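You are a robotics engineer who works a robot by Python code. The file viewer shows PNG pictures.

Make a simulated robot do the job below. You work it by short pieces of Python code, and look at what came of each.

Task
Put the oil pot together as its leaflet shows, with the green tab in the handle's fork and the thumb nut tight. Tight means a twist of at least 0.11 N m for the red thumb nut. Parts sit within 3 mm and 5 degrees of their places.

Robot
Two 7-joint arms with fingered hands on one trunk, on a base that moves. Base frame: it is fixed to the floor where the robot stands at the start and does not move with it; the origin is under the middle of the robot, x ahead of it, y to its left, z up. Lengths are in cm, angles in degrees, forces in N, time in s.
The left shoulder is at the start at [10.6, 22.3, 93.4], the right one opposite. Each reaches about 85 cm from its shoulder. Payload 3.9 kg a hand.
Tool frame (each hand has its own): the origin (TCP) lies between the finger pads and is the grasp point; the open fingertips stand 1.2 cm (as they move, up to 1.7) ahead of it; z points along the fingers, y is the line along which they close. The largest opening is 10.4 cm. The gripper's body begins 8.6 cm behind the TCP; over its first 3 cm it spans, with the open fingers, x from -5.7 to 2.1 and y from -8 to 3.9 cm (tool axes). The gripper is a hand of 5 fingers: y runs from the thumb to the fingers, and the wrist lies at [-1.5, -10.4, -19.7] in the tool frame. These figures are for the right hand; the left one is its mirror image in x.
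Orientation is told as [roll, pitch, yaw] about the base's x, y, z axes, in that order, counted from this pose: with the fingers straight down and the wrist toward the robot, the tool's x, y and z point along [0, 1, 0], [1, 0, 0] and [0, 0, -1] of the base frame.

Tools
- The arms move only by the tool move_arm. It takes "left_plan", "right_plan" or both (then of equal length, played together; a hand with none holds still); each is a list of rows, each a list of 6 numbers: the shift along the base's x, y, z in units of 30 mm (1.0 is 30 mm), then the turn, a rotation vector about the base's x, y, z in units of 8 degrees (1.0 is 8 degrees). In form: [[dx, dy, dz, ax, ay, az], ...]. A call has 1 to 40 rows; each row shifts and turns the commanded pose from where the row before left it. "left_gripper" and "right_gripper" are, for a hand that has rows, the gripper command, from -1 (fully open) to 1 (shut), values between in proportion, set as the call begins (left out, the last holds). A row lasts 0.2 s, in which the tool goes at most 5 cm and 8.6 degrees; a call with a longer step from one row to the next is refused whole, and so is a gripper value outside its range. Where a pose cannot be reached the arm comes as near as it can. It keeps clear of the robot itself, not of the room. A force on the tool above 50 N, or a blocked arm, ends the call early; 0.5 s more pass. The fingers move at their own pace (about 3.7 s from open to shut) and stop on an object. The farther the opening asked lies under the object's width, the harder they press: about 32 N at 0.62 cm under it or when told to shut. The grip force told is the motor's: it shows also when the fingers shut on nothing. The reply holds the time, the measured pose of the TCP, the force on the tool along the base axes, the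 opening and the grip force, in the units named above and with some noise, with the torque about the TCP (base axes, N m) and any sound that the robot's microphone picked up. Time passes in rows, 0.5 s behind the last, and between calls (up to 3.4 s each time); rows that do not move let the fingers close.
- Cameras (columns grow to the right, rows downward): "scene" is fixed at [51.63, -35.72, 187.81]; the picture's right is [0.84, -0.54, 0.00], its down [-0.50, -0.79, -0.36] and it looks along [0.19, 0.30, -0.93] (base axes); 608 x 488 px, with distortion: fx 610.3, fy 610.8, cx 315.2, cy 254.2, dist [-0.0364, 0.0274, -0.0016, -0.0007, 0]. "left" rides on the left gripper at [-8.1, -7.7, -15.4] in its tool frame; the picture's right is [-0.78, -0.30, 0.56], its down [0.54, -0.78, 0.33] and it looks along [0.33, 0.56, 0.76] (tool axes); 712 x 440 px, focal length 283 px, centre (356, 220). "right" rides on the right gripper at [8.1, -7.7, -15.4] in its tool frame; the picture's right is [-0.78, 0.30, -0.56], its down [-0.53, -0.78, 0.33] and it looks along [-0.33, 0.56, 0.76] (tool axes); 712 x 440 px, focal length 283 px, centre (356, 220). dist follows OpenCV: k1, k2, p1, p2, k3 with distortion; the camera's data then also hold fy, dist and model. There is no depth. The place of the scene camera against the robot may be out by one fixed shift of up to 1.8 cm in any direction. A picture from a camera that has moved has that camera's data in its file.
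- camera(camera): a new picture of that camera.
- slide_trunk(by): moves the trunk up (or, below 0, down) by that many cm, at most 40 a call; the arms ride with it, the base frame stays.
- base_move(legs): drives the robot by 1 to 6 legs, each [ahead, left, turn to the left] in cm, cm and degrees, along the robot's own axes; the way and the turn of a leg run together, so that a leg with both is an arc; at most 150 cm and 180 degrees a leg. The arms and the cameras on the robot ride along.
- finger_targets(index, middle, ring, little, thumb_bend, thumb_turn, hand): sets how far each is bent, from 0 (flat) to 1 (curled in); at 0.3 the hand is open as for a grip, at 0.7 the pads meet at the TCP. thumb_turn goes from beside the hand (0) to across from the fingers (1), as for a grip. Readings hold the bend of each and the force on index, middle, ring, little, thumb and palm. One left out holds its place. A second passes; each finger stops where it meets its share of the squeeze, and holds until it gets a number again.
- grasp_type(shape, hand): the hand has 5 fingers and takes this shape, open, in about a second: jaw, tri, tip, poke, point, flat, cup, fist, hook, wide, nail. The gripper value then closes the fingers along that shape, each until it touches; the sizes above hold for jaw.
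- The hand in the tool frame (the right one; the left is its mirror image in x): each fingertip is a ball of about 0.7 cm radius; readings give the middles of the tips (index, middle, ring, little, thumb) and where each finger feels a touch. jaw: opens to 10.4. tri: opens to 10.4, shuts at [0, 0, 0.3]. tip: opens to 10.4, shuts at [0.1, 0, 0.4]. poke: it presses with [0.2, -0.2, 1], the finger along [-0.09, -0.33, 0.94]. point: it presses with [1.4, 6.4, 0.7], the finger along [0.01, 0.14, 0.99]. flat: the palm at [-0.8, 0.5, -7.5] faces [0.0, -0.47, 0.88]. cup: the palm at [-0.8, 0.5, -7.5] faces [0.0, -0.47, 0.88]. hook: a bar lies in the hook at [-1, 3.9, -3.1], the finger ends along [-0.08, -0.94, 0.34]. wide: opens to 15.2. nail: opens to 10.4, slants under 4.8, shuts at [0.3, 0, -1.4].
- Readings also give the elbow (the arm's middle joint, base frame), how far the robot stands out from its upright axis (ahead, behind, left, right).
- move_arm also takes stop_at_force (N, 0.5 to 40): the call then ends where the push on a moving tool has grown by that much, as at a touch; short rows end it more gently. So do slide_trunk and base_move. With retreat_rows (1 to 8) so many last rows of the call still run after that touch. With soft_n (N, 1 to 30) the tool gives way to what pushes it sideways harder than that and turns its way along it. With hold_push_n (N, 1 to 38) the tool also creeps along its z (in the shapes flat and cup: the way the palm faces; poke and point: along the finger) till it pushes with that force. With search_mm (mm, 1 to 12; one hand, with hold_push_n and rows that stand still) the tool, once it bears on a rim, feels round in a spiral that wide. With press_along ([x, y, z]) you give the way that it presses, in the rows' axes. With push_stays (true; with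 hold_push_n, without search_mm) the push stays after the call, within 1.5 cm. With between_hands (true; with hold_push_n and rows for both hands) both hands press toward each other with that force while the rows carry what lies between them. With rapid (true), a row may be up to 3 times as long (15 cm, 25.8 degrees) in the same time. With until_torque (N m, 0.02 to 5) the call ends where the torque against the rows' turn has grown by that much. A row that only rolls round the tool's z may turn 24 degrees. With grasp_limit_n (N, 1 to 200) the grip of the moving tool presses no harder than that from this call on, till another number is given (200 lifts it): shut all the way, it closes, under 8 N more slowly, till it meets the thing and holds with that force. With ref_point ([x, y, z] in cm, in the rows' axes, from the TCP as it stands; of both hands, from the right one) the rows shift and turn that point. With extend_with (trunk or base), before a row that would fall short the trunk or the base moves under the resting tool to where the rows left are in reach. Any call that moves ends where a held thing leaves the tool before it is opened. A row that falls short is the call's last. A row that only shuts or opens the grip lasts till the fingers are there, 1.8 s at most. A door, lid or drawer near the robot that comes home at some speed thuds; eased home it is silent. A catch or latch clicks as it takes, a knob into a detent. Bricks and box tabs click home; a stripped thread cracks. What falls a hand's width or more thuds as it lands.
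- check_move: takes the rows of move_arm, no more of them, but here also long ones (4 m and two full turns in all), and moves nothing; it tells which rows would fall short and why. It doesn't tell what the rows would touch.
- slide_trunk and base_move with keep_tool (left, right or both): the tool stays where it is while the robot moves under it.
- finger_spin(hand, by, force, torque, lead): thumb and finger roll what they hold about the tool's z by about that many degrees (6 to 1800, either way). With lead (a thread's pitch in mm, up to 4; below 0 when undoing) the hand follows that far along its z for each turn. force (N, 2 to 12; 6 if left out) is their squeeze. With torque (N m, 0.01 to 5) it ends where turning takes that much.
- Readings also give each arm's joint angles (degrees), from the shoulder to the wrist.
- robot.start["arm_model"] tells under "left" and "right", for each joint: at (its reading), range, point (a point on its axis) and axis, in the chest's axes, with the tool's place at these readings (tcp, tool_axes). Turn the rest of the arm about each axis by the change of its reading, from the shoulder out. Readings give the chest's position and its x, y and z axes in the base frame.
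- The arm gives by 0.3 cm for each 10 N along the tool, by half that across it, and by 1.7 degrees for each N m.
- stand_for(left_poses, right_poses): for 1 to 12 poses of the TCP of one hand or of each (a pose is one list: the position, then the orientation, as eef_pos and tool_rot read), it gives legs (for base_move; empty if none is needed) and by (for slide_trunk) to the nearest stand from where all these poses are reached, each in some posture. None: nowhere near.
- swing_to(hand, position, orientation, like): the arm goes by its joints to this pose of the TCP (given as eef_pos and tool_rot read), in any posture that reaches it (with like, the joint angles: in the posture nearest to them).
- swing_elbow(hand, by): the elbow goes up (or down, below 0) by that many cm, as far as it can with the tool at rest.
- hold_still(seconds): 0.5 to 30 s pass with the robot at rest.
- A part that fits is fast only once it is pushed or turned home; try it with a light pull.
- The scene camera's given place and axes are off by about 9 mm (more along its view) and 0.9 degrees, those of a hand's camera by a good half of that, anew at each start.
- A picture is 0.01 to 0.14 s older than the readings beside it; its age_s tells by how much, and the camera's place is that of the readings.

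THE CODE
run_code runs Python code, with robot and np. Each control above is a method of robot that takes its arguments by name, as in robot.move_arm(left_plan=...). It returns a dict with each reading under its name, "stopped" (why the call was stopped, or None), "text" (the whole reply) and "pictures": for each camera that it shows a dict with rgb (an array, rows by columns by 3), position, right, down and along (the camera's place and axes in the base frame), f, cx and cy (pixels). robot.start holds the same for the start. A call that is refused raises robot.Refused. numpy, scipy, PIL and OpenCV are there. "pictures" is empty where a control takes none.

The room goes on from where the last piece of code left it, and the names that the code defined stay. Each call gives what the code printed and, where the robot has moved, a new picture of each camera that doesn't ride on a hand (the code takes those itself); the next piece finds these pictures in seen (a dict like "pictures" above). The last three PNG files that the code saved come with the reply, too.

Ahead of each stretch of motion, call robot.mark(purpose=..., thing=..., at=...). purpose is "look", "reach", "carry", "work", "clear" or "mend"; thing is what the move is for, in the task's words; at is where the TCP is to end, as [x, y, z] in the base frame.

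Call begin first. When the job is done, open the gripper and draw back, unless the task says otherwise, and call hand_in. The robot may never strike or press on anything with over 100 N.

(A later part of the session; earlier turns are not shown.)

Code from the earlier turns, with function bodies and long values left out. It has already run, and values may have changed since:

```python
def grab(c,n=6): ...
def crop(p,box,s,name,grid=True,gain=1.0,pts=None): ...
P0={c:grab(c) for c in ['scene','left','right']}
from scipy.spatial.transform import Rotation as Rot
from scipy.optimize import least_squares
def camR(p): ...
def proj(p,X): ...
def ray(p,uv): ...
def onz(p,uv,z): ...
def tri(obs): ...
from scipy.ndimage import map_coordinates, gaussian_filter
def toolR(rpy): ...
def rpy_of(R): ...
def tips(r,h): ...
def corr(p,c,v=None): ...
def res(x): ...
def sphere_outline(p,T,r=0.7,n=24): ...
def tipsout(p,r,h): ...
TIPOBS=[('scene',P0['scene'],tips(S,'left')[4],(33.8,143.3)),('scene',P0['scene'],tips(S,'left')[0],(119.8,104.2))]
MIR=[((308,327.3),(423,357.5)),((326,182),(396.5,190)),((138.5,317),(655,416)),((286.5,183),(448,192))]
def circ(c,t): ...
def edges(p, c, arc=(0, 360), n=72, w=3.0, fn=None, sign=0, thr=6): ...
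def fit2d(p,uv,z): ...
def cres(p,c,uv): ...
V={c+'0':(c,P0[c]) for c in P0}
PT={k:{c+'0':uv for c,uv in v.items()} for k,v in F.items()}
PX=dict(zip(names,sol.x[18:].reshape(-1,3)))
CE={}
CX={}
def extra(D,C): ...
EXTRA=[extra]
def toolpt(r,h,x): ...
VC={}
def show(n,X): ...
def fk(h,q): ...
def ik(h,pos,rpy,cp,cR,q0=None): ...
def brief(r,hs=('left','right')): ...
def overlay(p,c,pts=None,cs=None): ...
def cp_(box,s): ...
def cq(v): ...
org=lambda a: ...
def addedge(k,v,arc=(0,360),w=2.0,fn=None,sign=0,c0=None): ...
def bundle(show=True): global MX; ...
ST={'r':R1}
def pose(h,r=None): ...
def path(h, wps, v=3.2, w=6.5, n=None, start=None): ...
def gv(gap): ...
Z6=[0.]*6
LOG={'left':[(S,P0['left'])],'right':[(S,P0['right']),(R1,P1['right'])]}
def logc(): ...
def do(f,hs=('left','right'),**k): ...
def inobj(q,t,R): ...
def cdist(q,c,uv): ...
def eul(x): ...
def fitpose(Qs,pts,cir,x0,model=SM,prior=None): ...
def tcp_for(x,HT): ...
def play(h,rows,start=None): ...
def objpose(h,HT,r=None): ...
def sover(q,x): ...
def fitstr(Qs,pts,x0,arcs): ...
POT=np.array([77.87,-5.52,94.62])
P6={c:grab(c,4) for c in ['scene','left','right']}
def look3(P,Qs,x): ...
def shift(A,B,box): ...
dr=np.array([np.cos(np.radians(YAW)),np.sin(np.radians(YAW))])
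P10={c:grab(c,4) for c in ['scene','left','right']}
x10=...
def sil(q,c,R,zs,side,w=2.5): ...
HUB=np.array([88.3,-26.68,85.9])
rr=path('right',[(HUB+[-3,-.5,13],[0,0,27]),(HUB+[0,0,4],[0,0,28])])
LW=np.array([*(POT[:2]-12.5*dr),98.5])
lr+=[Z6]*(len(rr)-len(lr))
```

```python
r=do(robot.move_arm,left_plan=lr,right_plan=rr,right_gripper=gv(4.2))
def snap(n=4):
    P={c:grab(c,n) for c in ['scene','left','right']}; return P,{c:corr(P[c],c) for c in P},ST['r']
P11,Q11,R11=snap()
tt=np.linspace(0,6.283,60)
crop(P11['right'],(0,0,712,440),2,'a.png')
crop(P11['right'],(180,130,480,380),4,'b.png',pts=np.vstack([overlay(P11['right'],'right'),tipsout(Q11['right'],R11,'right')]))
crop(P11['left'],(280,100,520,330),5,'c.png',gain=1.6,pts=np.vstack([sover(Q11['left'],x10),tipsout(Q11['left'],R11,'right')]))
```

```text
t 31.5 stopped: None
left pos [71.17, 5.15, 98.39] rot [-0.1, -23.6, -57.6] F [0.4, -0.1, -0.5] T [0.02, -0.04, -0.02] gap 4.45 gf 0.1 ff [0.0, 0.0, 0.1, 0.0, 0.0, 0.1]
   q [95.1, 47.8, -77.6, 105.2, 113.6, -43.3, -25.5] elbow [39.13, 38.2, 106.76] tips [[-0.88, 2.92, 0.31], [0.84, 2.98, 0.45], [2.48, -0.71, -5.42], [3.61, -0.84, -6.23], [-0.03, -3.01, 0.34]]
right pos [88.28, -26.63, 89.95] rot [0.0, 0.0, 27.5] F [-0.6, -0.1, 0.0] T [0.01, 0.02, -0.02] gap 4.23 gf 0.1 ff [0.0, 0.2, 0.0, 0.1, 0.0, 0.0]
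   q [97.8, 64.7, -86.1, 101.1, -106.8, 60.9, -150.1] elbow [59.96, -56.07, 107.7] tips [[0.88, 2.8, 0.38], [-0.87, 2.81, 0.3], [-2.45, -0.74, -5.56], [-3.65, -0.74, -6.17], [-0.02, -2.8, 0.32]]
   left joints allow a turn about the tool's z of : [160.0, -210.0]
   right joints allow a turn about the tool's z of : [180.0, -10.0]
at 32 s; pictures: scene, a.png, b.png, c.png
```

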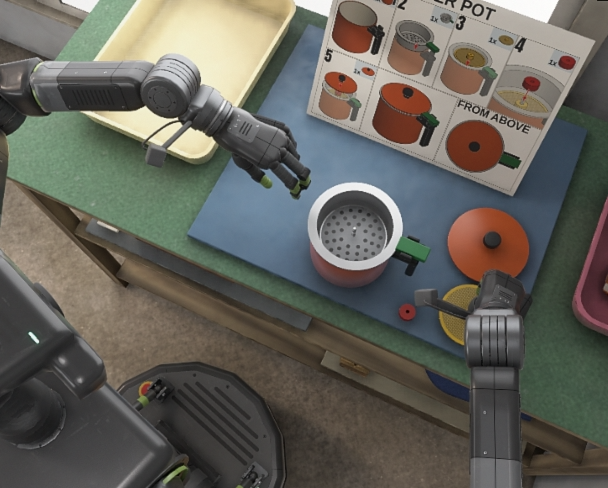

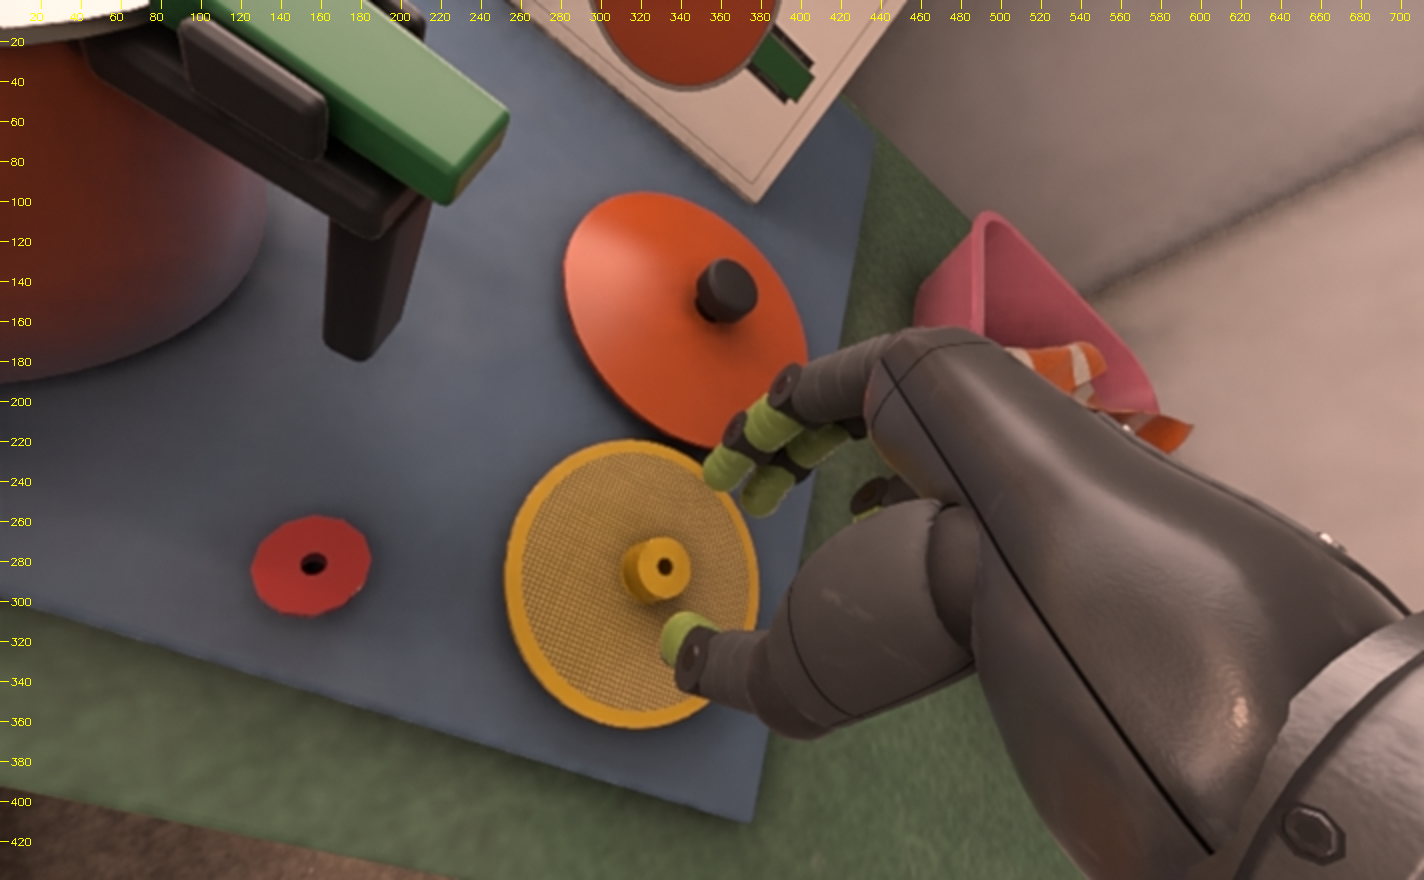

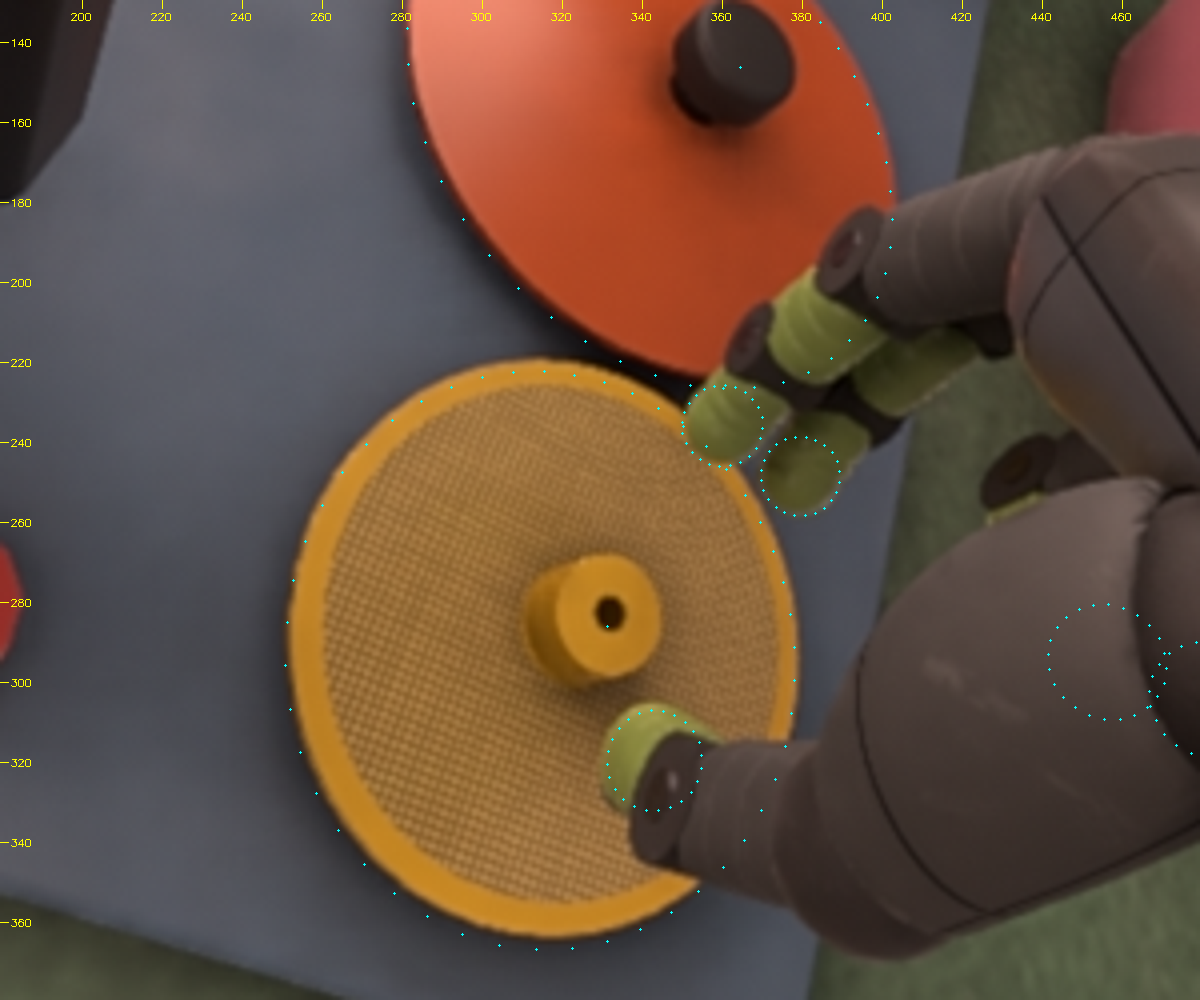

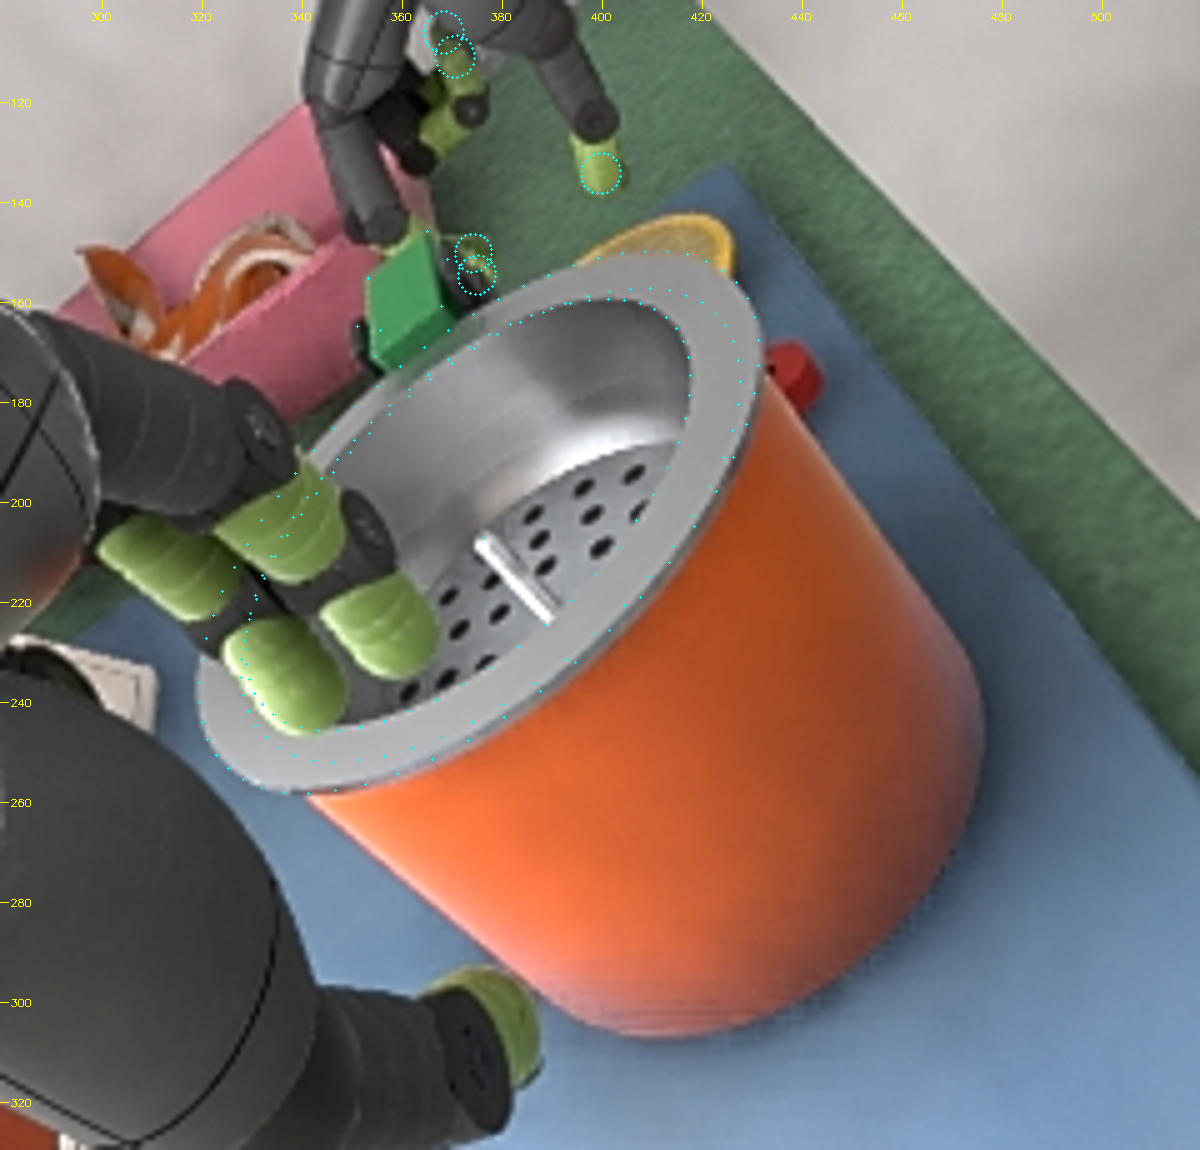

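```python
def blob(p,uv,rad,dark=True,ch=None):
    a=p['rgb'].astype(float); g=a.sum(2) if ch is None else a[...,ch]; u=np.array(uv,float)
    for it in range(4):
        yy,xx=np.mgrid[:g.shape[0],:g.shape[1]]; m=np.hypot(xx-u[0],yy-u[1])<=rad; v=g[m]; 
        lo,hi=v.min(),v.max(); w=np.clip((lo+.6*(np.percentile(v,80)-lo)-v) if dark else (v-(hi-.35*(hi-np.median(v)))),0,None)
        if dark: w=np.minimum(w,.35*(np.percentile(v,80)-lo))
        u=np.array([(xx[m]*w).sum(),(yy[m]*w).sum()])/w.sum()
    return tuple(u)
V['right11']=('right',P11['right']);V['left6']=('left',P6['left']);V['left11']=('left',P11['left']);V['scene11']=('scene',P11['scene']);V['right10']=('right',P10['right'])
PT['hub']['right11']=blob(P11['right'],(332,282.5),8); PT['nut']['right11']=blob(P11['right'],(156.5,281.5),11,ch=0)
PT['leafBR']['right11']=(377.3,101.8); PT['matFR']['right11']=(375.3,411.3)
PT['nut']['left6']=(457.8,198.4); PT['matFR']['left6']=(455,145.8)
for k in('nut','hub','leafBR','matFR','leafBL','knob'): PT[k]['right10']=tuple(np.array(PT[k]['right1'])+[-.1,-.07])
PT['stud2']={'scene11':blob(P11['scene'],(354,227.6),3,False),'right10':blob(P10['right'],(169.2,160.3),4,False),'left11':(376.2,207.6)}; PX['stud2']=np.array([78.12,-5.5,93.65])
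print(PT['stud2'],PT['hub'],PT['nut'])
for i,uv in zip([0,1,4],[(360,235.5),(379.7,248.5),(341.5,318)]): TIPOBS.append(('right',P11['right'],tips(R11,'right')[i],uv))
TIPOBS.append(('left',P11['left'],tips(R11,'right')[4],(399.7,134.3)))
CX['mesh']=CX['mesh']+[.2,.15,0,0]
addedge('mesh','right11',arc=(15,225),w=3); addedge('lid','right11',arc=(-40,130),w=3)
c0=[78.12,-5.5,94.9,6.11]
addedge('s2','scene11',c0=c0); addedge('s2','right10',arc=(-205,55),c0=c0); addedge('s2','left11',arc=(125,320),c0=c0)
EXTRA.append(lambda D,C:list((C['s2'][:2]-D['stud2'][:2])/.03)+[(C['s2'][3]-C['str_in'][3])/.02,(C['s2'][2]-D['stud2'][2]-C['str_in'][2]+D['studtop'][2])/.02])
MIR_OLD=MIR; MIR=[]
bundle(['nut','hub','knob','mesh','lid','s2','stud2','pot_in','matFR','str_in','studtop','studbase']); print(VC)
```

```text
{'scene11': (np.float64(354.16631451856324), np.float64(227.7853908843948)), 'right10': (np.float64(169.42559305045106), np.float64(160.48232542599396)), 'left11': (376.2, 207.6)} {'scene0': (472.25, 312.25), 'right0': (357.6, 98.2), 'right1': (293.25, 238.375), 'right11': (np.float64(332.05163659820624), np.float64(282.91288469941946)), 'right10': (np.float64(293.15), np.float64(238.305))} {'scene0': (407, 311), 'left0': (586.3, 42.7), 'right0': (317.5, 104.1), 'right1': (235.125, 244.25), 'right11': (np.float64(156.32380151387724), np.float64(281.72803328759244)), 'left6': (457.8, 198.4), 'right10': (np.float64(235.025), np.float64(244.18))}
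mesh right11 69 [ 88.51 -26.57  84.67   5.5 ]
lid right11 72 [ 99.32 -18.05  84.07   7.33]
s2 scene11 66 [78.09 -5.54 94.9   6.12]
s2 right10 69 [78.11 -5.54 94.9   6.09]
s2 left11 63 [78.34 -5.58 94.9   6.24]
  tip left (375.5, 300.5) [-2.22  0.5 ]
groups [(np.float64(37.0), 160), (np.float64(77.3), 1620), (np.float64(8.7), 38), (np.float64(0.0), 12), (np.float64(19.8), 18), (np.float64(8.9), 54), (np.float64(1.7), 24)]
cost 73.69771237159222
scene [-0.33 -0.79  3.15 -0.87  0.04  0.04] [0.22 0.22 0.12 0.13 0.12 0.08]
left [-0.51  0.28 -0.92 -0.61  0.44  0.15] [0.06 0.05 0.08 0.1  0.1  0.09]
right [-0.01  0.02  0.54  0.27 -0.56 -0.9 ] [0.05 0.05 0.08 0.1  0.09 0.09]
nut [ 79.7  -20.29  84.79] [0.06 0.05 0.1 ]
hub [ 88.43 -26.58  86.07] [0.08 0.06 0.13]
knob [ 99.05 -18.11  86.9 ] [0.1  0.06 0.14]
studtop [69.29 10.98 86.77] [0.06 0.05 0.11]
studbase [69.31 10.97 83.64] [0.06 0.06 0.13]
matFR [ 87.04 -37.32  83.22] [0.09 0.08 0.11]
stud2 [78.16 -5.53 93.69] [0.06 0.05 0.1 ]
str_in [69.28 10.97 88.09  6.11] [0.06 0.05 0.1  0.02]
lid [ 99.05 -18.11  84.29   7.22] [0.09 0.06 0.11 0.03]
mesh [ 88.43 -26.59  84.75   5.44] [0.08 0.05 0.11 0.03]
pot_in [77.94 -5.51 94.72  6.71] [0.06 0.04 0.09 0.02]
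s2 [78.15 -5.54 95.01  6.11] [0.05 0.05 0.08 0.02]
{'left0': array([ 0.04,  0.05,  0.08, -0.09, -0.07,  0.1 ]), 'right0': array([ 0.04,  0.03, -0.03, -0.11, -0.01, -0.05]), 'left1': array([-0.02,  0.01, -0.02,  0.01, -0.01,  0.  ]), 'right1': array([-0.01, -0.03,  0.01,  0.07,  0.01,  0.01]), 'left2': array([ 0.01, -0.05,  0.  ,  0.04,  0.01, -0.03]), 'right11': array([-0.02,  0.01,  0.  , -0.03, -0.05, -0.  ]), 'left6': array([ 0.02, -0.  , -0.01,  0.01,  0.06,  0.01]), 'left11': array([ 0.  , -0.  ,  0.  , -0.01,  0.01,  0.  ]), 'right10': array([ 0.01,  0.  , -0.01,  0.  ,  0.02, -0.01])}
at 32 s; pictures: none, as the robot has not moved
```

```python
def posef(h):
    # tool pose averaged from the reading and from the hand camera's pose
    o=[];Rs=[]
    for rr_,p in LOG[h]:
        t,R=pose(h,rr_); o.append(R.T@(p['position']-t)); Rs.append(camR(p)@R)
    o=np.mean(o,0); M=Rot.from_matrix(Rs).mean().as_matrix()
    rr_,p=LOG[h][-1]; t,R=pose(h,rr_); R2=Rot.from_matrix([R,camR(p).T@M]).mean().as_matrix(); t2=(t+p['position']-R2@o)/2
    return t2,R2
print(posef('right')[0],rpy_of(posef('right')[1]))
HUB=np.array([88.42,-26.59,85.93])
robot.mark(purpose='reach',thing='yellow mesh disc',at=HUB.tolist())
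r=do(robot.move_arm,hs=['right'],right_plan=path('right',[(HUB,[0,0,28])],v=1.8,start=posef('right')))
r=do(robot.move_arm,hs=['right'],right_plan=[Z6],right_gripper=1,grasp_limit_n=14)
P12,Q12,R12=snap()
crop(P12['right'],(250,160,450,370),5,'b.png',pts=np.vstack([overlay(P12['right'],'right',['hub'],['mesh']),tipsout(Q12['right'],R12,'right')]))
```

```text
[ 88.3  -26.65  89.89] [-0.01  0.05 27.55]
t 33.7 stopped: None
right pos [88.34, -26.68, 85.97] rot [0.0, 0.1, 28.1] F [-0.6, 0.3, -0.5] T [-0.01, -0.02, 0.02] gap 4.23 gf 0.0 ff [0.0, 0.0, 0.0, 0.0, 0.0, 0.0]
   q [94.7, 64.7, -89.3, 101.0, -109.9, 55.5, -148.7] elbow [59.73, -56.11, 106.88] tips [[0.88, 2.8, 0.38], [-0.87, 2.81, 0.3], [-2.45, -0.74, -5.56], [-3.65, -0.74, -6.17], [-0.02, -2.8, 0.32]]
   right joints allow a turn about the tool's z of : [330.0, -10.0]
t 35.8 stopped: None
right pos [88.36, -26.65, 86.0] rot [0.0, 0.2, 28.1] F [0.2, 0.6, 0.3] T [0.04, 0.02, 0.01] gap 1.7 gf 10.0 ff [3.7, 4.7, 0.1, 0.1, 8.0, 0.0]
   q [94.7, 64.6, -89.3, 100.9, -109.9, 55.5, -148.7] elbow [59.73, -56.11, 106.88] tips [[0.9, 1.29, 0.24], [-0.82, 1.42, 0.42], [-2.41, -0.73, -6.06], [-3.65, -0.79, -6.63], [0.02, -1.47, 0.29]]
   left_mean force : [0.19, -0.18, 0.09]
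   right_mean force : [0.1, 0.0, 0.41]
   right_touch : [[0.62, 0.83, 0.26], [-0.67, 1.05, 0.27], None, None, [-0.14, -1.0, 0.21]]
   right joints allow a turn about the tool's z of : [330.0, -10.0]
at 36 s; pictures: scene, b.png
```

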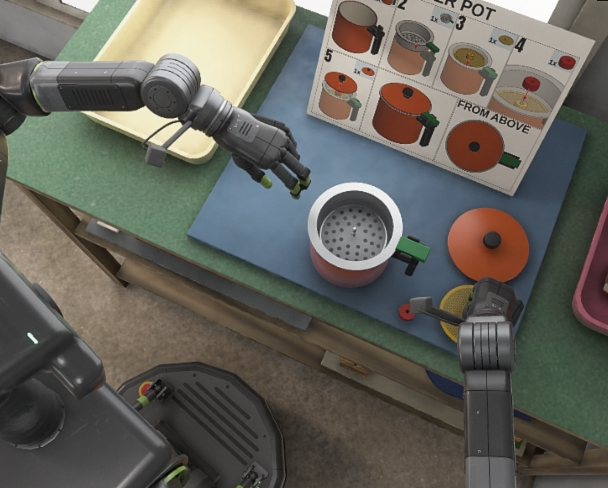

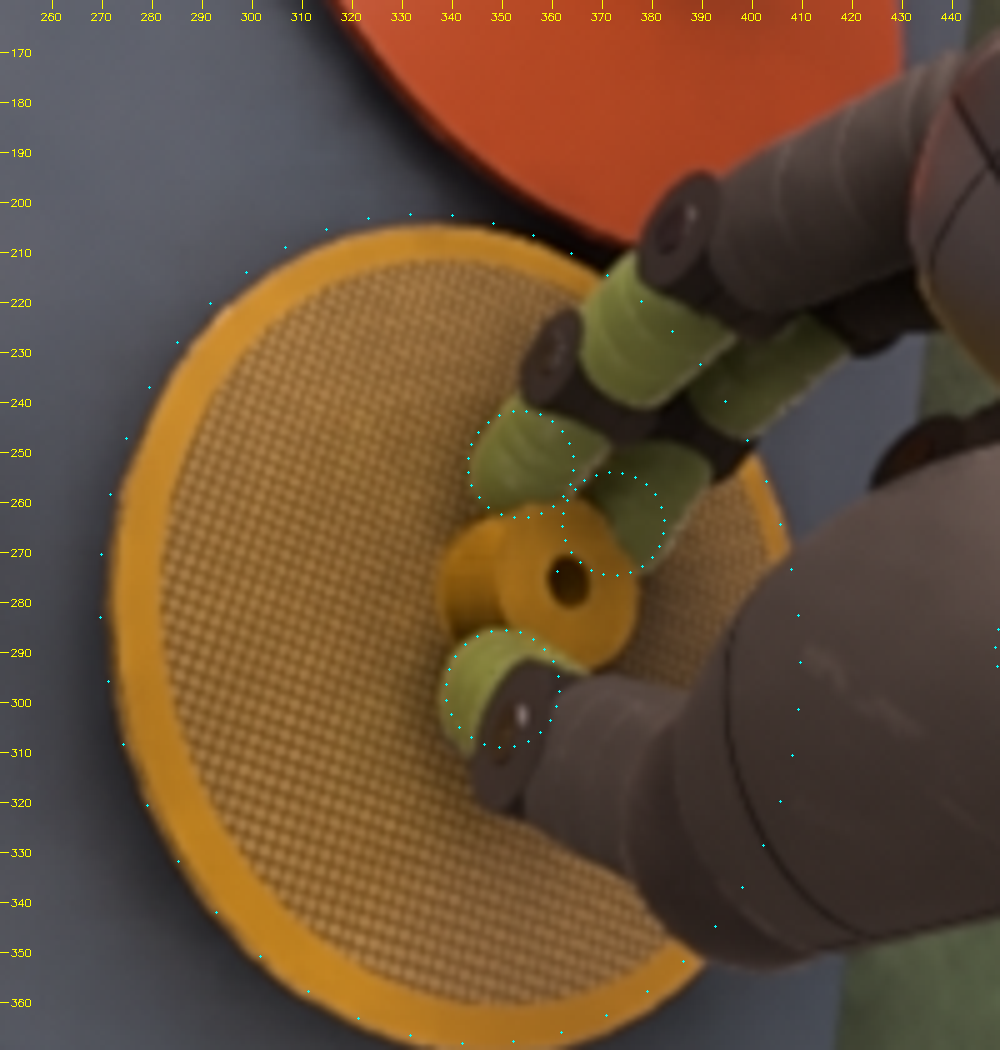

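```python
STUD=np.array([78.15,-5.54,93.69])
rows=path('right',[(HUB+[0,0,5],None),(HUB+[-1.0,2,13],[0,0,31]),([82,-13,101.6],[0,0,40]),([*STUD[:2],98.6],[0,0,45])],v=2.8,start=posef('right'))
for t,R in play('right',rows): print(t,end=' ')
print(robot.check_move(right_plan=rows)['text'])
robot.mark(purpose='carry',thing='yellow mesh disc',at=[78.15,-5.54,93.1])
r=do(robot.move_arm,hs=['right'],right_plan=rows)
P13,Q13,R13=snap()
crop(P13['right'],(210,150,450,400),5,'a.png',pts=np.vstack([overlay(P12['right'],'right',['hub'],['mesh']),overlay(P13['right'],'right',['stud2'],['s2'])]))
crop(P13['left'],(290,110,470,290),6,'b.png',gain=1.6,pts=np.vstack([overlay(P13['left'],'left',['stud2'],['s2']),tipsout(Q13['left'],R13,'right')]))
```

```text
[ 88.4  -26.65  86.91] [ 88.43 -26.63  88.74] [ 88.43 -26.55  91.47] [ 88.27 -26.22  94.19] [ 87.95 -25.59  96.83] [ 87.32 -24.34  99.13] [ 86.26 -22.06 100.19] [ 85.15 -19.64 100.83] [ 84.02 -17.19 101.26] [ 82.86 -14.72 101.53] [ 81.66 -12.26 101.56] [ 80.46  -9.88 100.99] [79.29 -7.64 99.92] [78.54 -6.22 99.06] [78.17 -5.53 98.6 ] every row is in reach
right fingertips at the last pose, as now bent (base frame): [[78.4, -3.9, 98.3], [79.7, -5.1, 98.3], [79.4, -7.8, 104.6], [80.1, -8.6, 105.2], [77.1, -6.6, 98.4]]
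t 39.9 stopped: None
right pos [78.1, -5.43, 98.45] rot [-0.2, -0.5, 45.5] F [0.1, -0.4, -0.6] T [0.0, 0.0, 0.02] gap 1.68 gf 9.8 ff [3.2, 4.9, 0.0, 0.0, 8.2, 0.0]
   q [108.3, 39.0, -84.0, 105.7, -103.0, 71.2, -138.2] elbow [67.28, -43.59, 112.41] tips [[0.82, 1.26, 0.29], [-0.84, 1.38, 0.42], [-2.53, -0.41, -6.43], [-3.71, -0.7, -7.0], [0.02, -1.47, 0.29]]
   right_touch : [[0.55, 0.77, 0.28], [-0.78, 1.01, 0.39], None, None, [-0.09, -0.97, 0.26]]
   right joints allow a turn about the tool's z of : [160.0, -20.0]
at 40 s; pictures: scene, a.png, b.png
```

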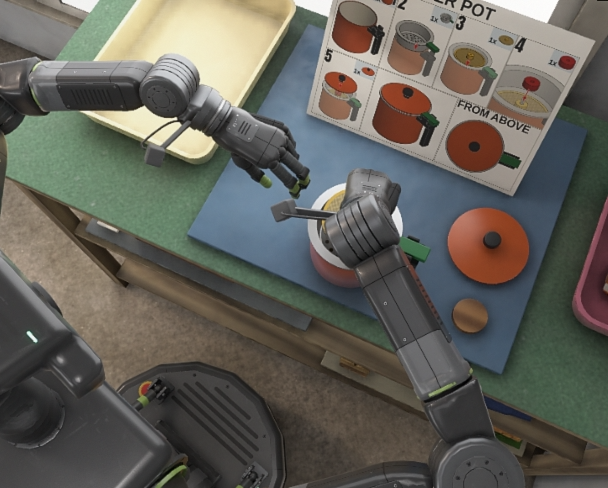

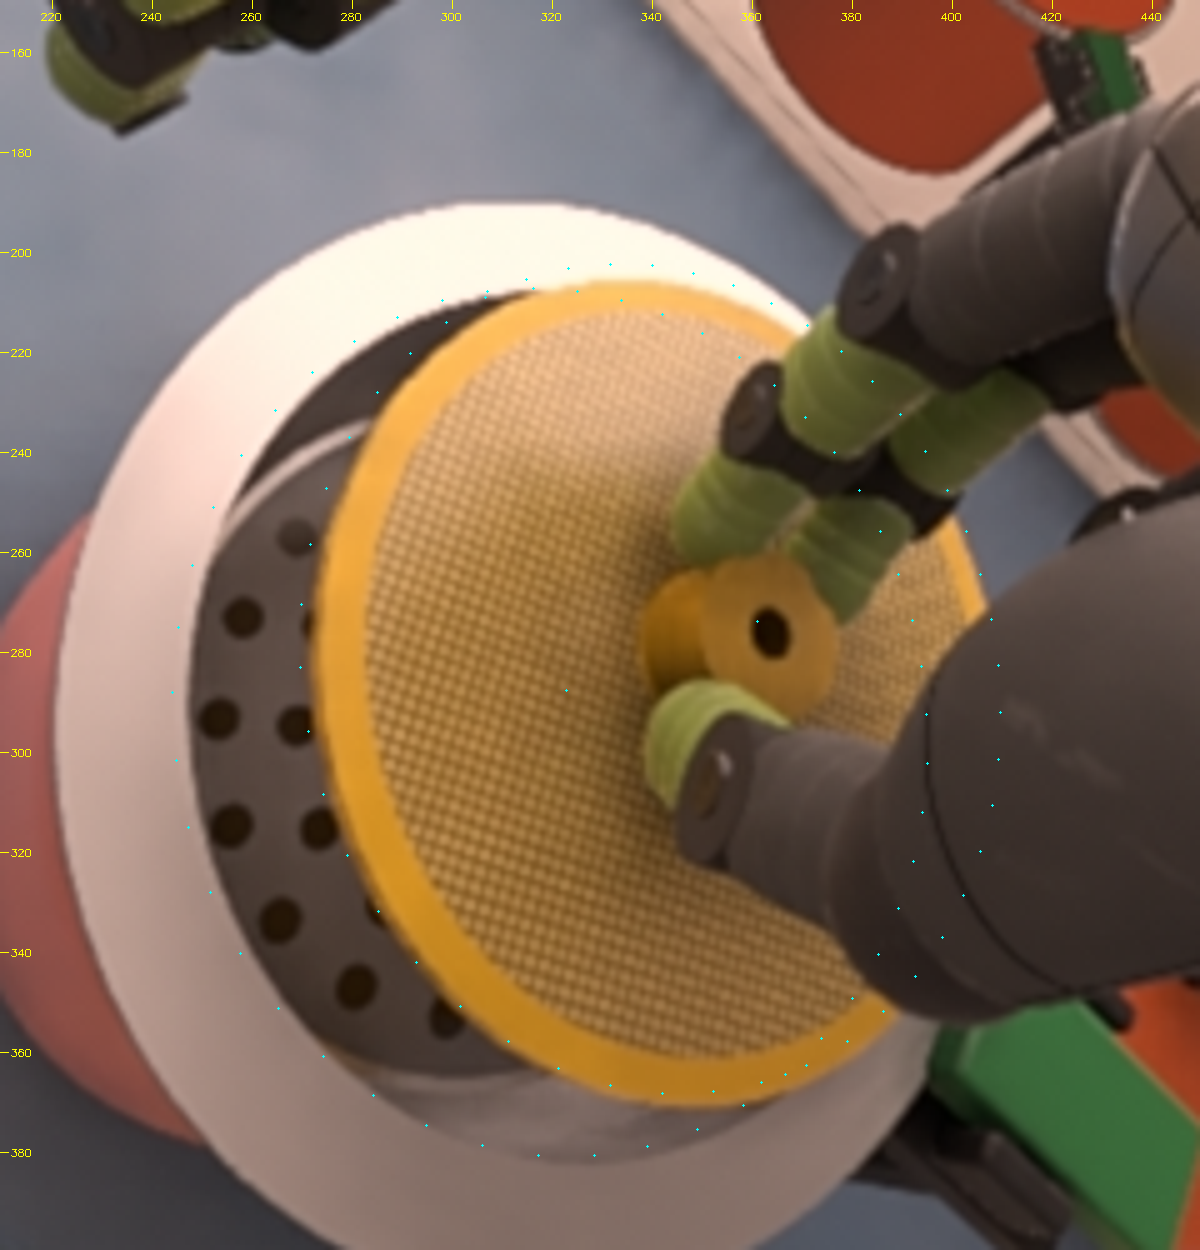

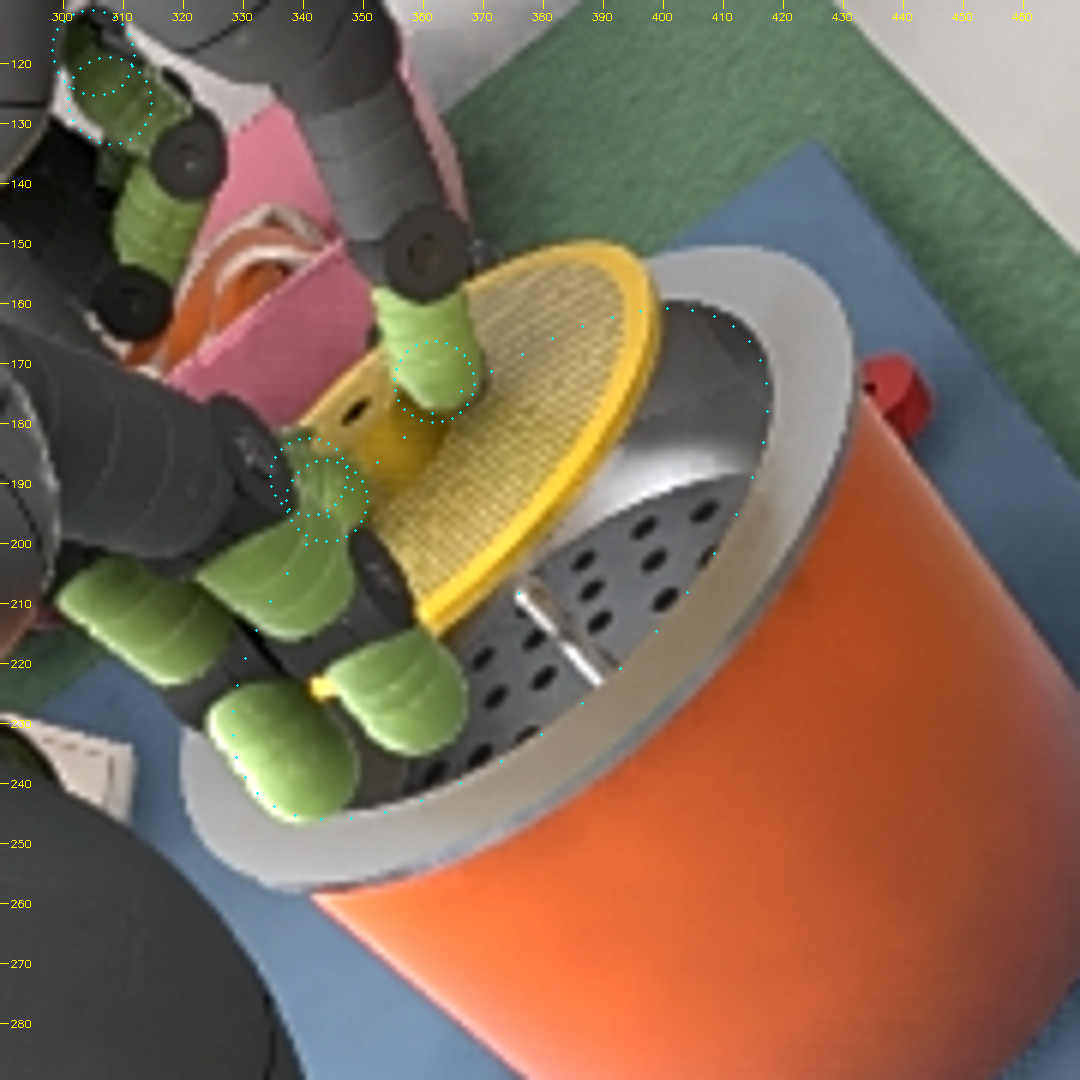

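```python
S2=CX['s2'].copy(); S2O=np.r_[S2[:3],7.61]
def reg(q,items,pts=()):
    # shift a hand camera so that the strainer's circles fall where the model has them
    E=[(c,edges(q,c,arc=ar,w=4)) for c,ar in items]
    def mk(x): o=dict(q); o['position']=q['position']+x; return o
    def f(x):
        o=mk(x); r=[cres(o,np.array(c),e)*np.sqrt(12/len(e)) for c,e in E]+[proj(o,X)[0]-uv for X,uv in pts]
        return np.r_[np.concatenate(r),x/.15*.4]
    s=least_squares(f,np.zeros(3),loss='soft_l1',f_scale=.3); print('reg',s.x,[np.round(cres(mk(s.x),np.array(c),e).std(),2) for c,e in E],[np.round(np.median(cres(mk(s.x),np.array(c),e)),2) for c,e in E]); return mk(s.x)
qr=reg(Q13['right'],[(S2,(115,185)),(S2O,(30,135)),(S2,(50,95))]); ql=reg(Q13['left'],[(S2,(130,265))],[(STUD,(376.3,207.7))])
MM={'hole':[0,0,1.32]}; MC=[0,0,0,5.46]
pts={'right':{'hole':blob(P13['right'],(363.7,276),9)},'left':{'hole':blob(P13['left'],(349,178),4)}}; print(pts, tri([(qr,pts['right']['hole']),(ql,pts['left']['hole'])]))
def fitmesh(qr,ql,pts,x,arcs):
    Qs={'right':qr,'left':ql}
    for it in range(3):
        cir={c:[(cc,edges(inobj(Qs[c],x[:3],eul(x[3:])),cc,arc=ar,w=3,fn=lambda a:a[...,0]-a[...,2],sign=sg)) for cc,ar,sg in arcs[c]] for c in arcs}
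        x=fitpose(Qs,pts,cir,x,MM,lambda x:[x[5]])
    return x,cir
X=tri([(qr,pts['right']['hole']),(ql,pts['left']['hole'])])[0]
e=edges(cq('right11'),[*CX['mesh'][:3],4.9],arc=(15,225),w=3,fn=lambda a:a[...,0]-a[...,2],sign=1); print('mesh inner ring',fit2d(cq('right11'),e,CX['mesh'][2]),fit2d(cq('right11'),CE['mesh']['right11'],CX['mesh'][2]))
MI=[0,0,0,fit2d(cq('right11'),e,CX['mesh'][2])[3]]
xm,cir=fitmesh(qr,ql,pts,np.r_[X-[0,0,1.32],0,0,0],{'right':[(MC,(35,230),-1),(MI,(35,230),1)],'left':[(MC,(250,290),-1),(MI,(165,270),1)]})
print(xm,'hole bottom',xm[:3]+eul(xm[3:])@[0,0,-.3],'stud',STUD,'tcp',posef('right')[0])
```

```text
reg [-0.1   0.14 -0.23] [np.float64(0.2), np.float64(0.32), np.float64(1.19)] [np.float64(-0.01), np.float64(0.16), np.float64(-0.18)]
reg [ 0.13  0.05 -0.07] [np.float64(0.93)] [np.float64(-0.06)]
{'right': {'hole': (np.float64(363.692676699292), np.float64(276.16936825409107))}, 'left': {'hole': (np.float64(348.5531235021569), np.float64(178.30180540022366))}} (array([78.24, -5.49, 98.59]), [array([ 0.1, -0.1]), array([ 0.1, -0. ])])
mesh inner ring [ 88.45 -26.59  84.75   4.9 ] [ 88.44 -26.59  84.75   5.44]
rms 0.19706798237402787 max 1.7067244469509366
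rms 0.14723426647101973 max 0.5526591987236382
rms 0.14476507349530343 max 0.5066999188003541
[78.26 -5.51 97.21 -0.69  2.22 -0.  ] hole bottom [78.25 -5.52 96.91] stud [78.15 -5.54 93.69] tcp [78.17 -5.48 98.52]
at 40 s; pictures: none, as the robot has not moved
```

```python
def hold_tf(h,x):
    t,R=posef(h); return (R.T@(np.array(x[:3])-t),R.T@eul(x[3:]))
HM=hold_tf('right',xm)
tg=tcp_for([*STUD[:2],94.45,0,0,0],HM); print(tg)
robot.mark(purpose='carry',thing='yellow mesh disc',at=[78.1,-5.5,92.0])
r=do(robot.move_arm,hs=['right'],right_plan=path('right',[tg],v=.9,start=posef('right')))
P14,Q14,R14=snap()
t,R=posef('right'); xm=np.r_[t+R@HM[0],Rot.from_matrix(R@HM[1]).as_euler('xyz',degrees=True)]; print(xm)
def mover(q,x): o=inobj(q,x[:3],eul(x[3:])); return np.vstack([proj(o,circ(MC,tt)),proj(o,np.array(MM['hole'],float)),proj(q,circ(S2,tt))])
crop(P14['right'],(220,150,450,400),5,'a.png',pts=mover(Q14['right'],xm))
crop(P14['left'],(300,120,450,270),7,'b.png',gain=1.6,pts=mover(Q14['left'],xm))
```

```text
(array([78.01, -5.53, 95.75]), array([-1.28, -2.49, 45.46]))
t 41.6 stopped: None
right pos [77.89, -5.55, 95.78] rot [-1.1, -2.3, 45.4] F [-0.7, 0.4, 0.0] T [-0.01, 0.01, -0.02] gap 1.51 gf 10.8 ff [3.1, 5.9, 0.1, 0.0, 8.6, 0.0]
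   q [105.5, 40.4, -85.5, 109.5, -108.9, 68.4, -135.1] elbow [67.05, -44.3, 111.38] tips [[0.75, 1.21, 0.29], [-0.84, 1.38, 0.42], [-2.53, -0.41, -6.43], [-3.71, -0.7, -7.0], [-0.02, -1.66, 0.27]]
   right_touch : [[0.63, 0.76, 0.3], [-0.72, 0.84, 0.43], None, None, [-0.24, -1.05, 0.26]]
   right joints allow a turn about the tool's z of : [330.0, -20.0]
[78.09 -5.58 94.54 -0.03  0.26 -0.07]
at 42 s; pictures: scene, a.png, b.png
```

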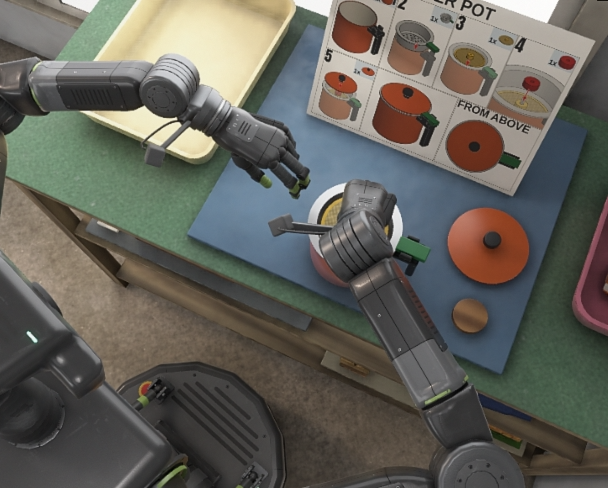

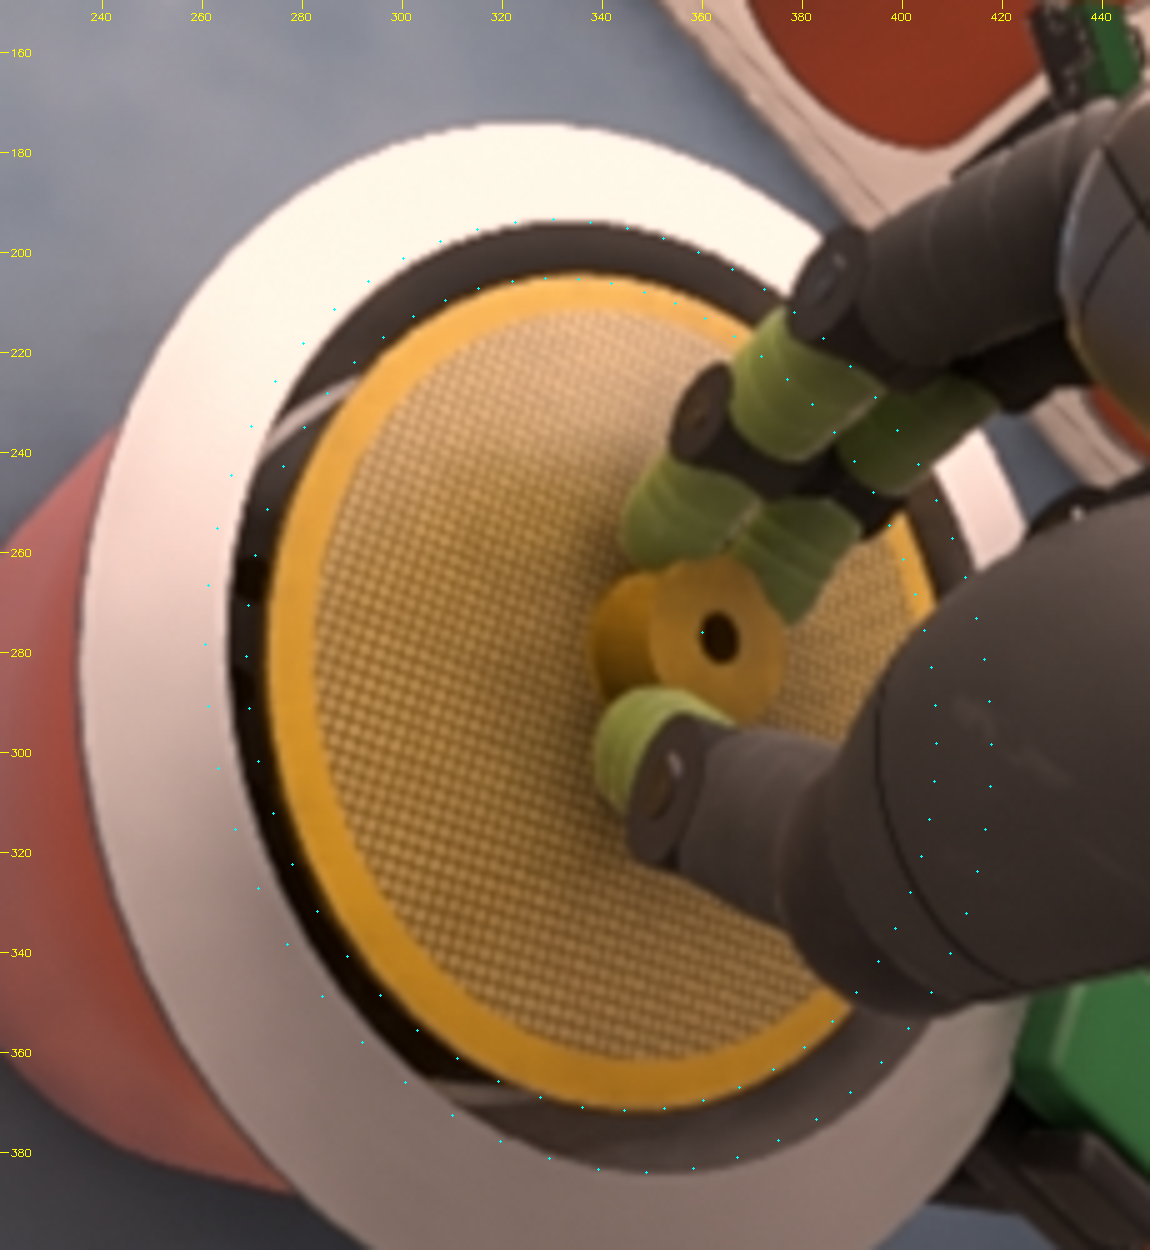

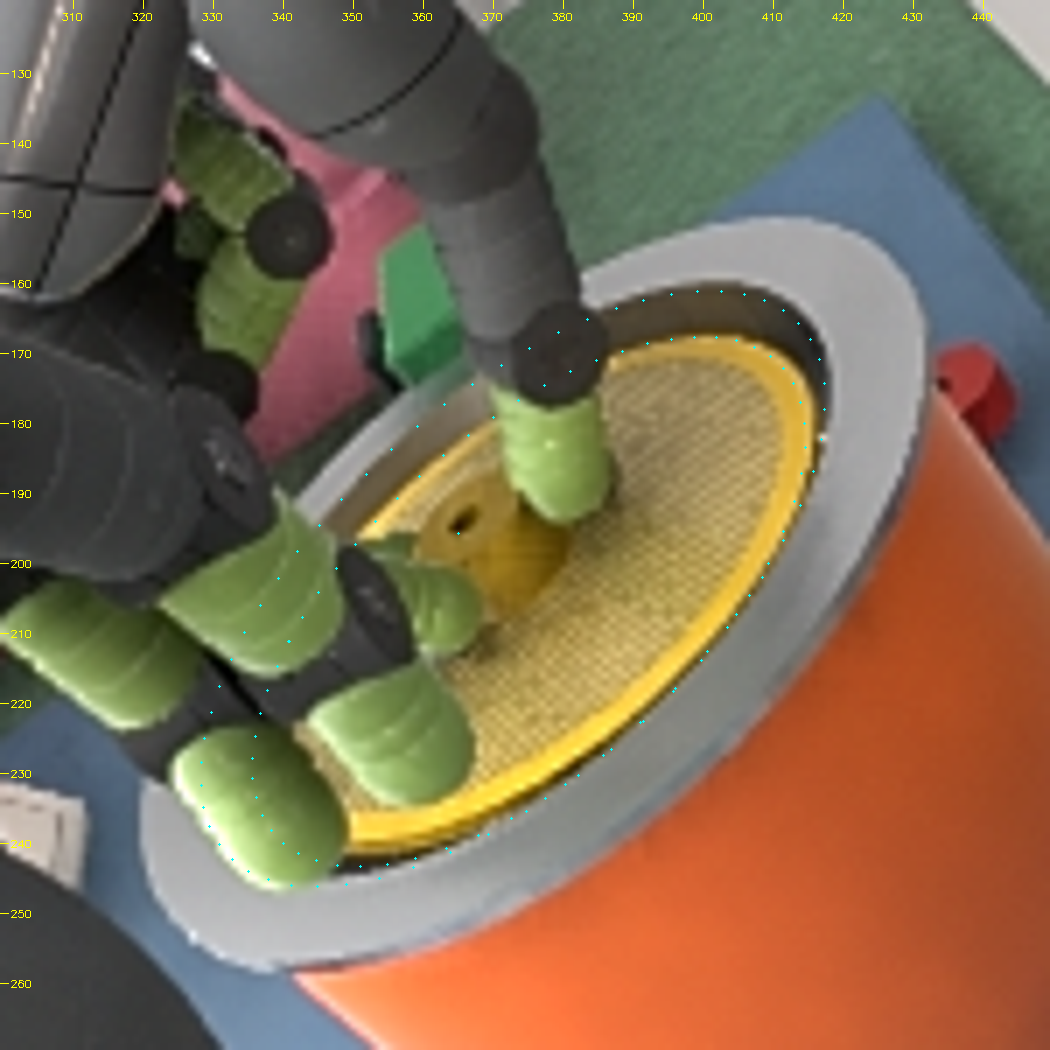

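```python
qr=reg(Q14['right'],[(S2,(30,185)),(S2O,(30,135)),(S2,(215,245))]); ql=reg(Q14['left'],[(S2,(135,215)),(S2,(232,285))],[(STUD,(376.3,207.7))])
pts={'right':{'hole':blob(P14['right'],(363.7,276.6),9)},'left':{'hole':blob(P14['left'],(365.5,194),4)}}; X,e=tri([(qr,pts['right']['hole']),(ql,pts['left']['hole'])]); print(X,e)
xm,cir=fitmesh(qr,ql,pts,np.r_[X-[0,0,1.32],0,0,0],{'right':[(MC,(35,230),-1),(MI,(35,230),1)],'left':[(MC,(235,280),-1),(MI,(140,275),1)]})
print(xm,'hole bottom',xm[:3]+eul(xm[3:])@[0,0,-.3],'stud',STUD,'tcp',posef('right')[0])
e=edges(cq('right11'),[*PX['hub'],.3],w=3); print('hole',fit2d(cq('right11'),e,PX['hub'][2]))
e=edges(cq('right11'),[*PX['nut'],.3],w=3); print('nut hole',fit2d(cq('right11'),e,PX['nut'][2]))
e=edges(cq('right11'),[*PX['nut'],1.4],w=4); print('nut',fit2d(cq('right11'),e,PX['nut'][2]))
```

```text
reg [-0.16  0.09 -0.15] [np.float64(1.05), np.float64(0.94), np.float64(0.2)] [np.float64(0.21), np.float64(-0.24), np.float64(-0.01)]
reg [-0.01  0.14 -0.06] [np.float64(0.95), np.float64(0.65)] [np.float64(-0.02), np.float64(0.1)]
[78.08 -5.65 95.81] [array([-0.2,  0.2]), array([-0.2,  0. ])]
rms 0.183000341728038 max 1.6289895794522522
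rms 0.14278047000366428 max 0.5938063542722114
rms 0.14324680642117768 max 0.6188021017469749
[78.09 -5.6  94.54  1.89 -0.71 -0.  ] hole bottom [78.1  -5.59 94.24] stud [78.15 -5.54 93.69] tcp [77.96 -5.57 95.84]
hole [ 88.43 -26.58  86.07   0.31]
nut hole [ 79.71 -20.29  84.79   0.31]
nut [ 79.71 -20.3   84.79   1.39]
at 42 s; pictures: none, as the robot has not moved
```

```python
rows=[[.05/3,.05/3,-.15/3,-1.0/8,0,0]]+[[0,0,-.3/3,0,0,0]]*3+[[0,0,-.45/3,0,0,0]]*5+[[0,0,-.25/3,0,0,0]]*4
robot.mark(purpose='carry',thing='yellow mesh disc',at=[78.0,-5.5,92.0])
r=do(robot.move_arm,hs=['right'],right_plan=rows,stop_at_force=2.5,ref_point=[0.13,-0.02,-1.6])
P15,Q15,R15=snap()
t,R=posef('right'); xm=np.r_[t+R@HM[0],Rot.from_matrix(R@HM[1]).as_euler('xyz',degrees=True)]; print(xm)
crop(P15['right'],(240,130,480,400),4,'a.png',pts=mover(Q15['right'],xm))
crop(P15['left'],(300,120,450,270),7,'b.png',gain=1.6,pts=mover(Q15['left'],xm))
```

```text
t 44.7 stopped: stopped in row 13 (right hand): the force on the tool changed by as much as was asked; the commanded pose now lies on the row's line, as far along as the tool got
right pos [77.99, -5.38, 92.13] rot [-1.8, -1.5, 45.4] F [0.6, 0.0, 1.4] T [-0.01, 0.05, 0.01] gap 1.51 gf 13.8 ff [5.7, 7.1, 0.0, 0.0, 13.6, 0.1]
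   q [102.0, 40.0, -87.7, 110.0, -113.5, 66.6, -133.7] elbow [67.13, -44.33, 109.67] tips [[0.79, 1.19, 0.37], [-0.86, 1.4, 0.33], [-2.53, -0.41, -6.43], [-3.71, -0.7, -7.0], [-0.04, -1.53, 0.26]]
   right_touch : [[0.67, 0.79, 0.4], [-0.76, 0.97, 0.28], None, None, [-0.1, -1.12, 0.52]]
   right joints allow a turn about the tool's z of : [100.0, -20.0]
   stopped in row 13 (right hand) : the force on the tool changed by as much as was asked; the commanded pose now lies on the row's line, as far along as the tool got
[78.17 -5.46 90.82 -1.04  0.3  -0.05]
at 45 s; pictures: scene, a.png, b.png
```

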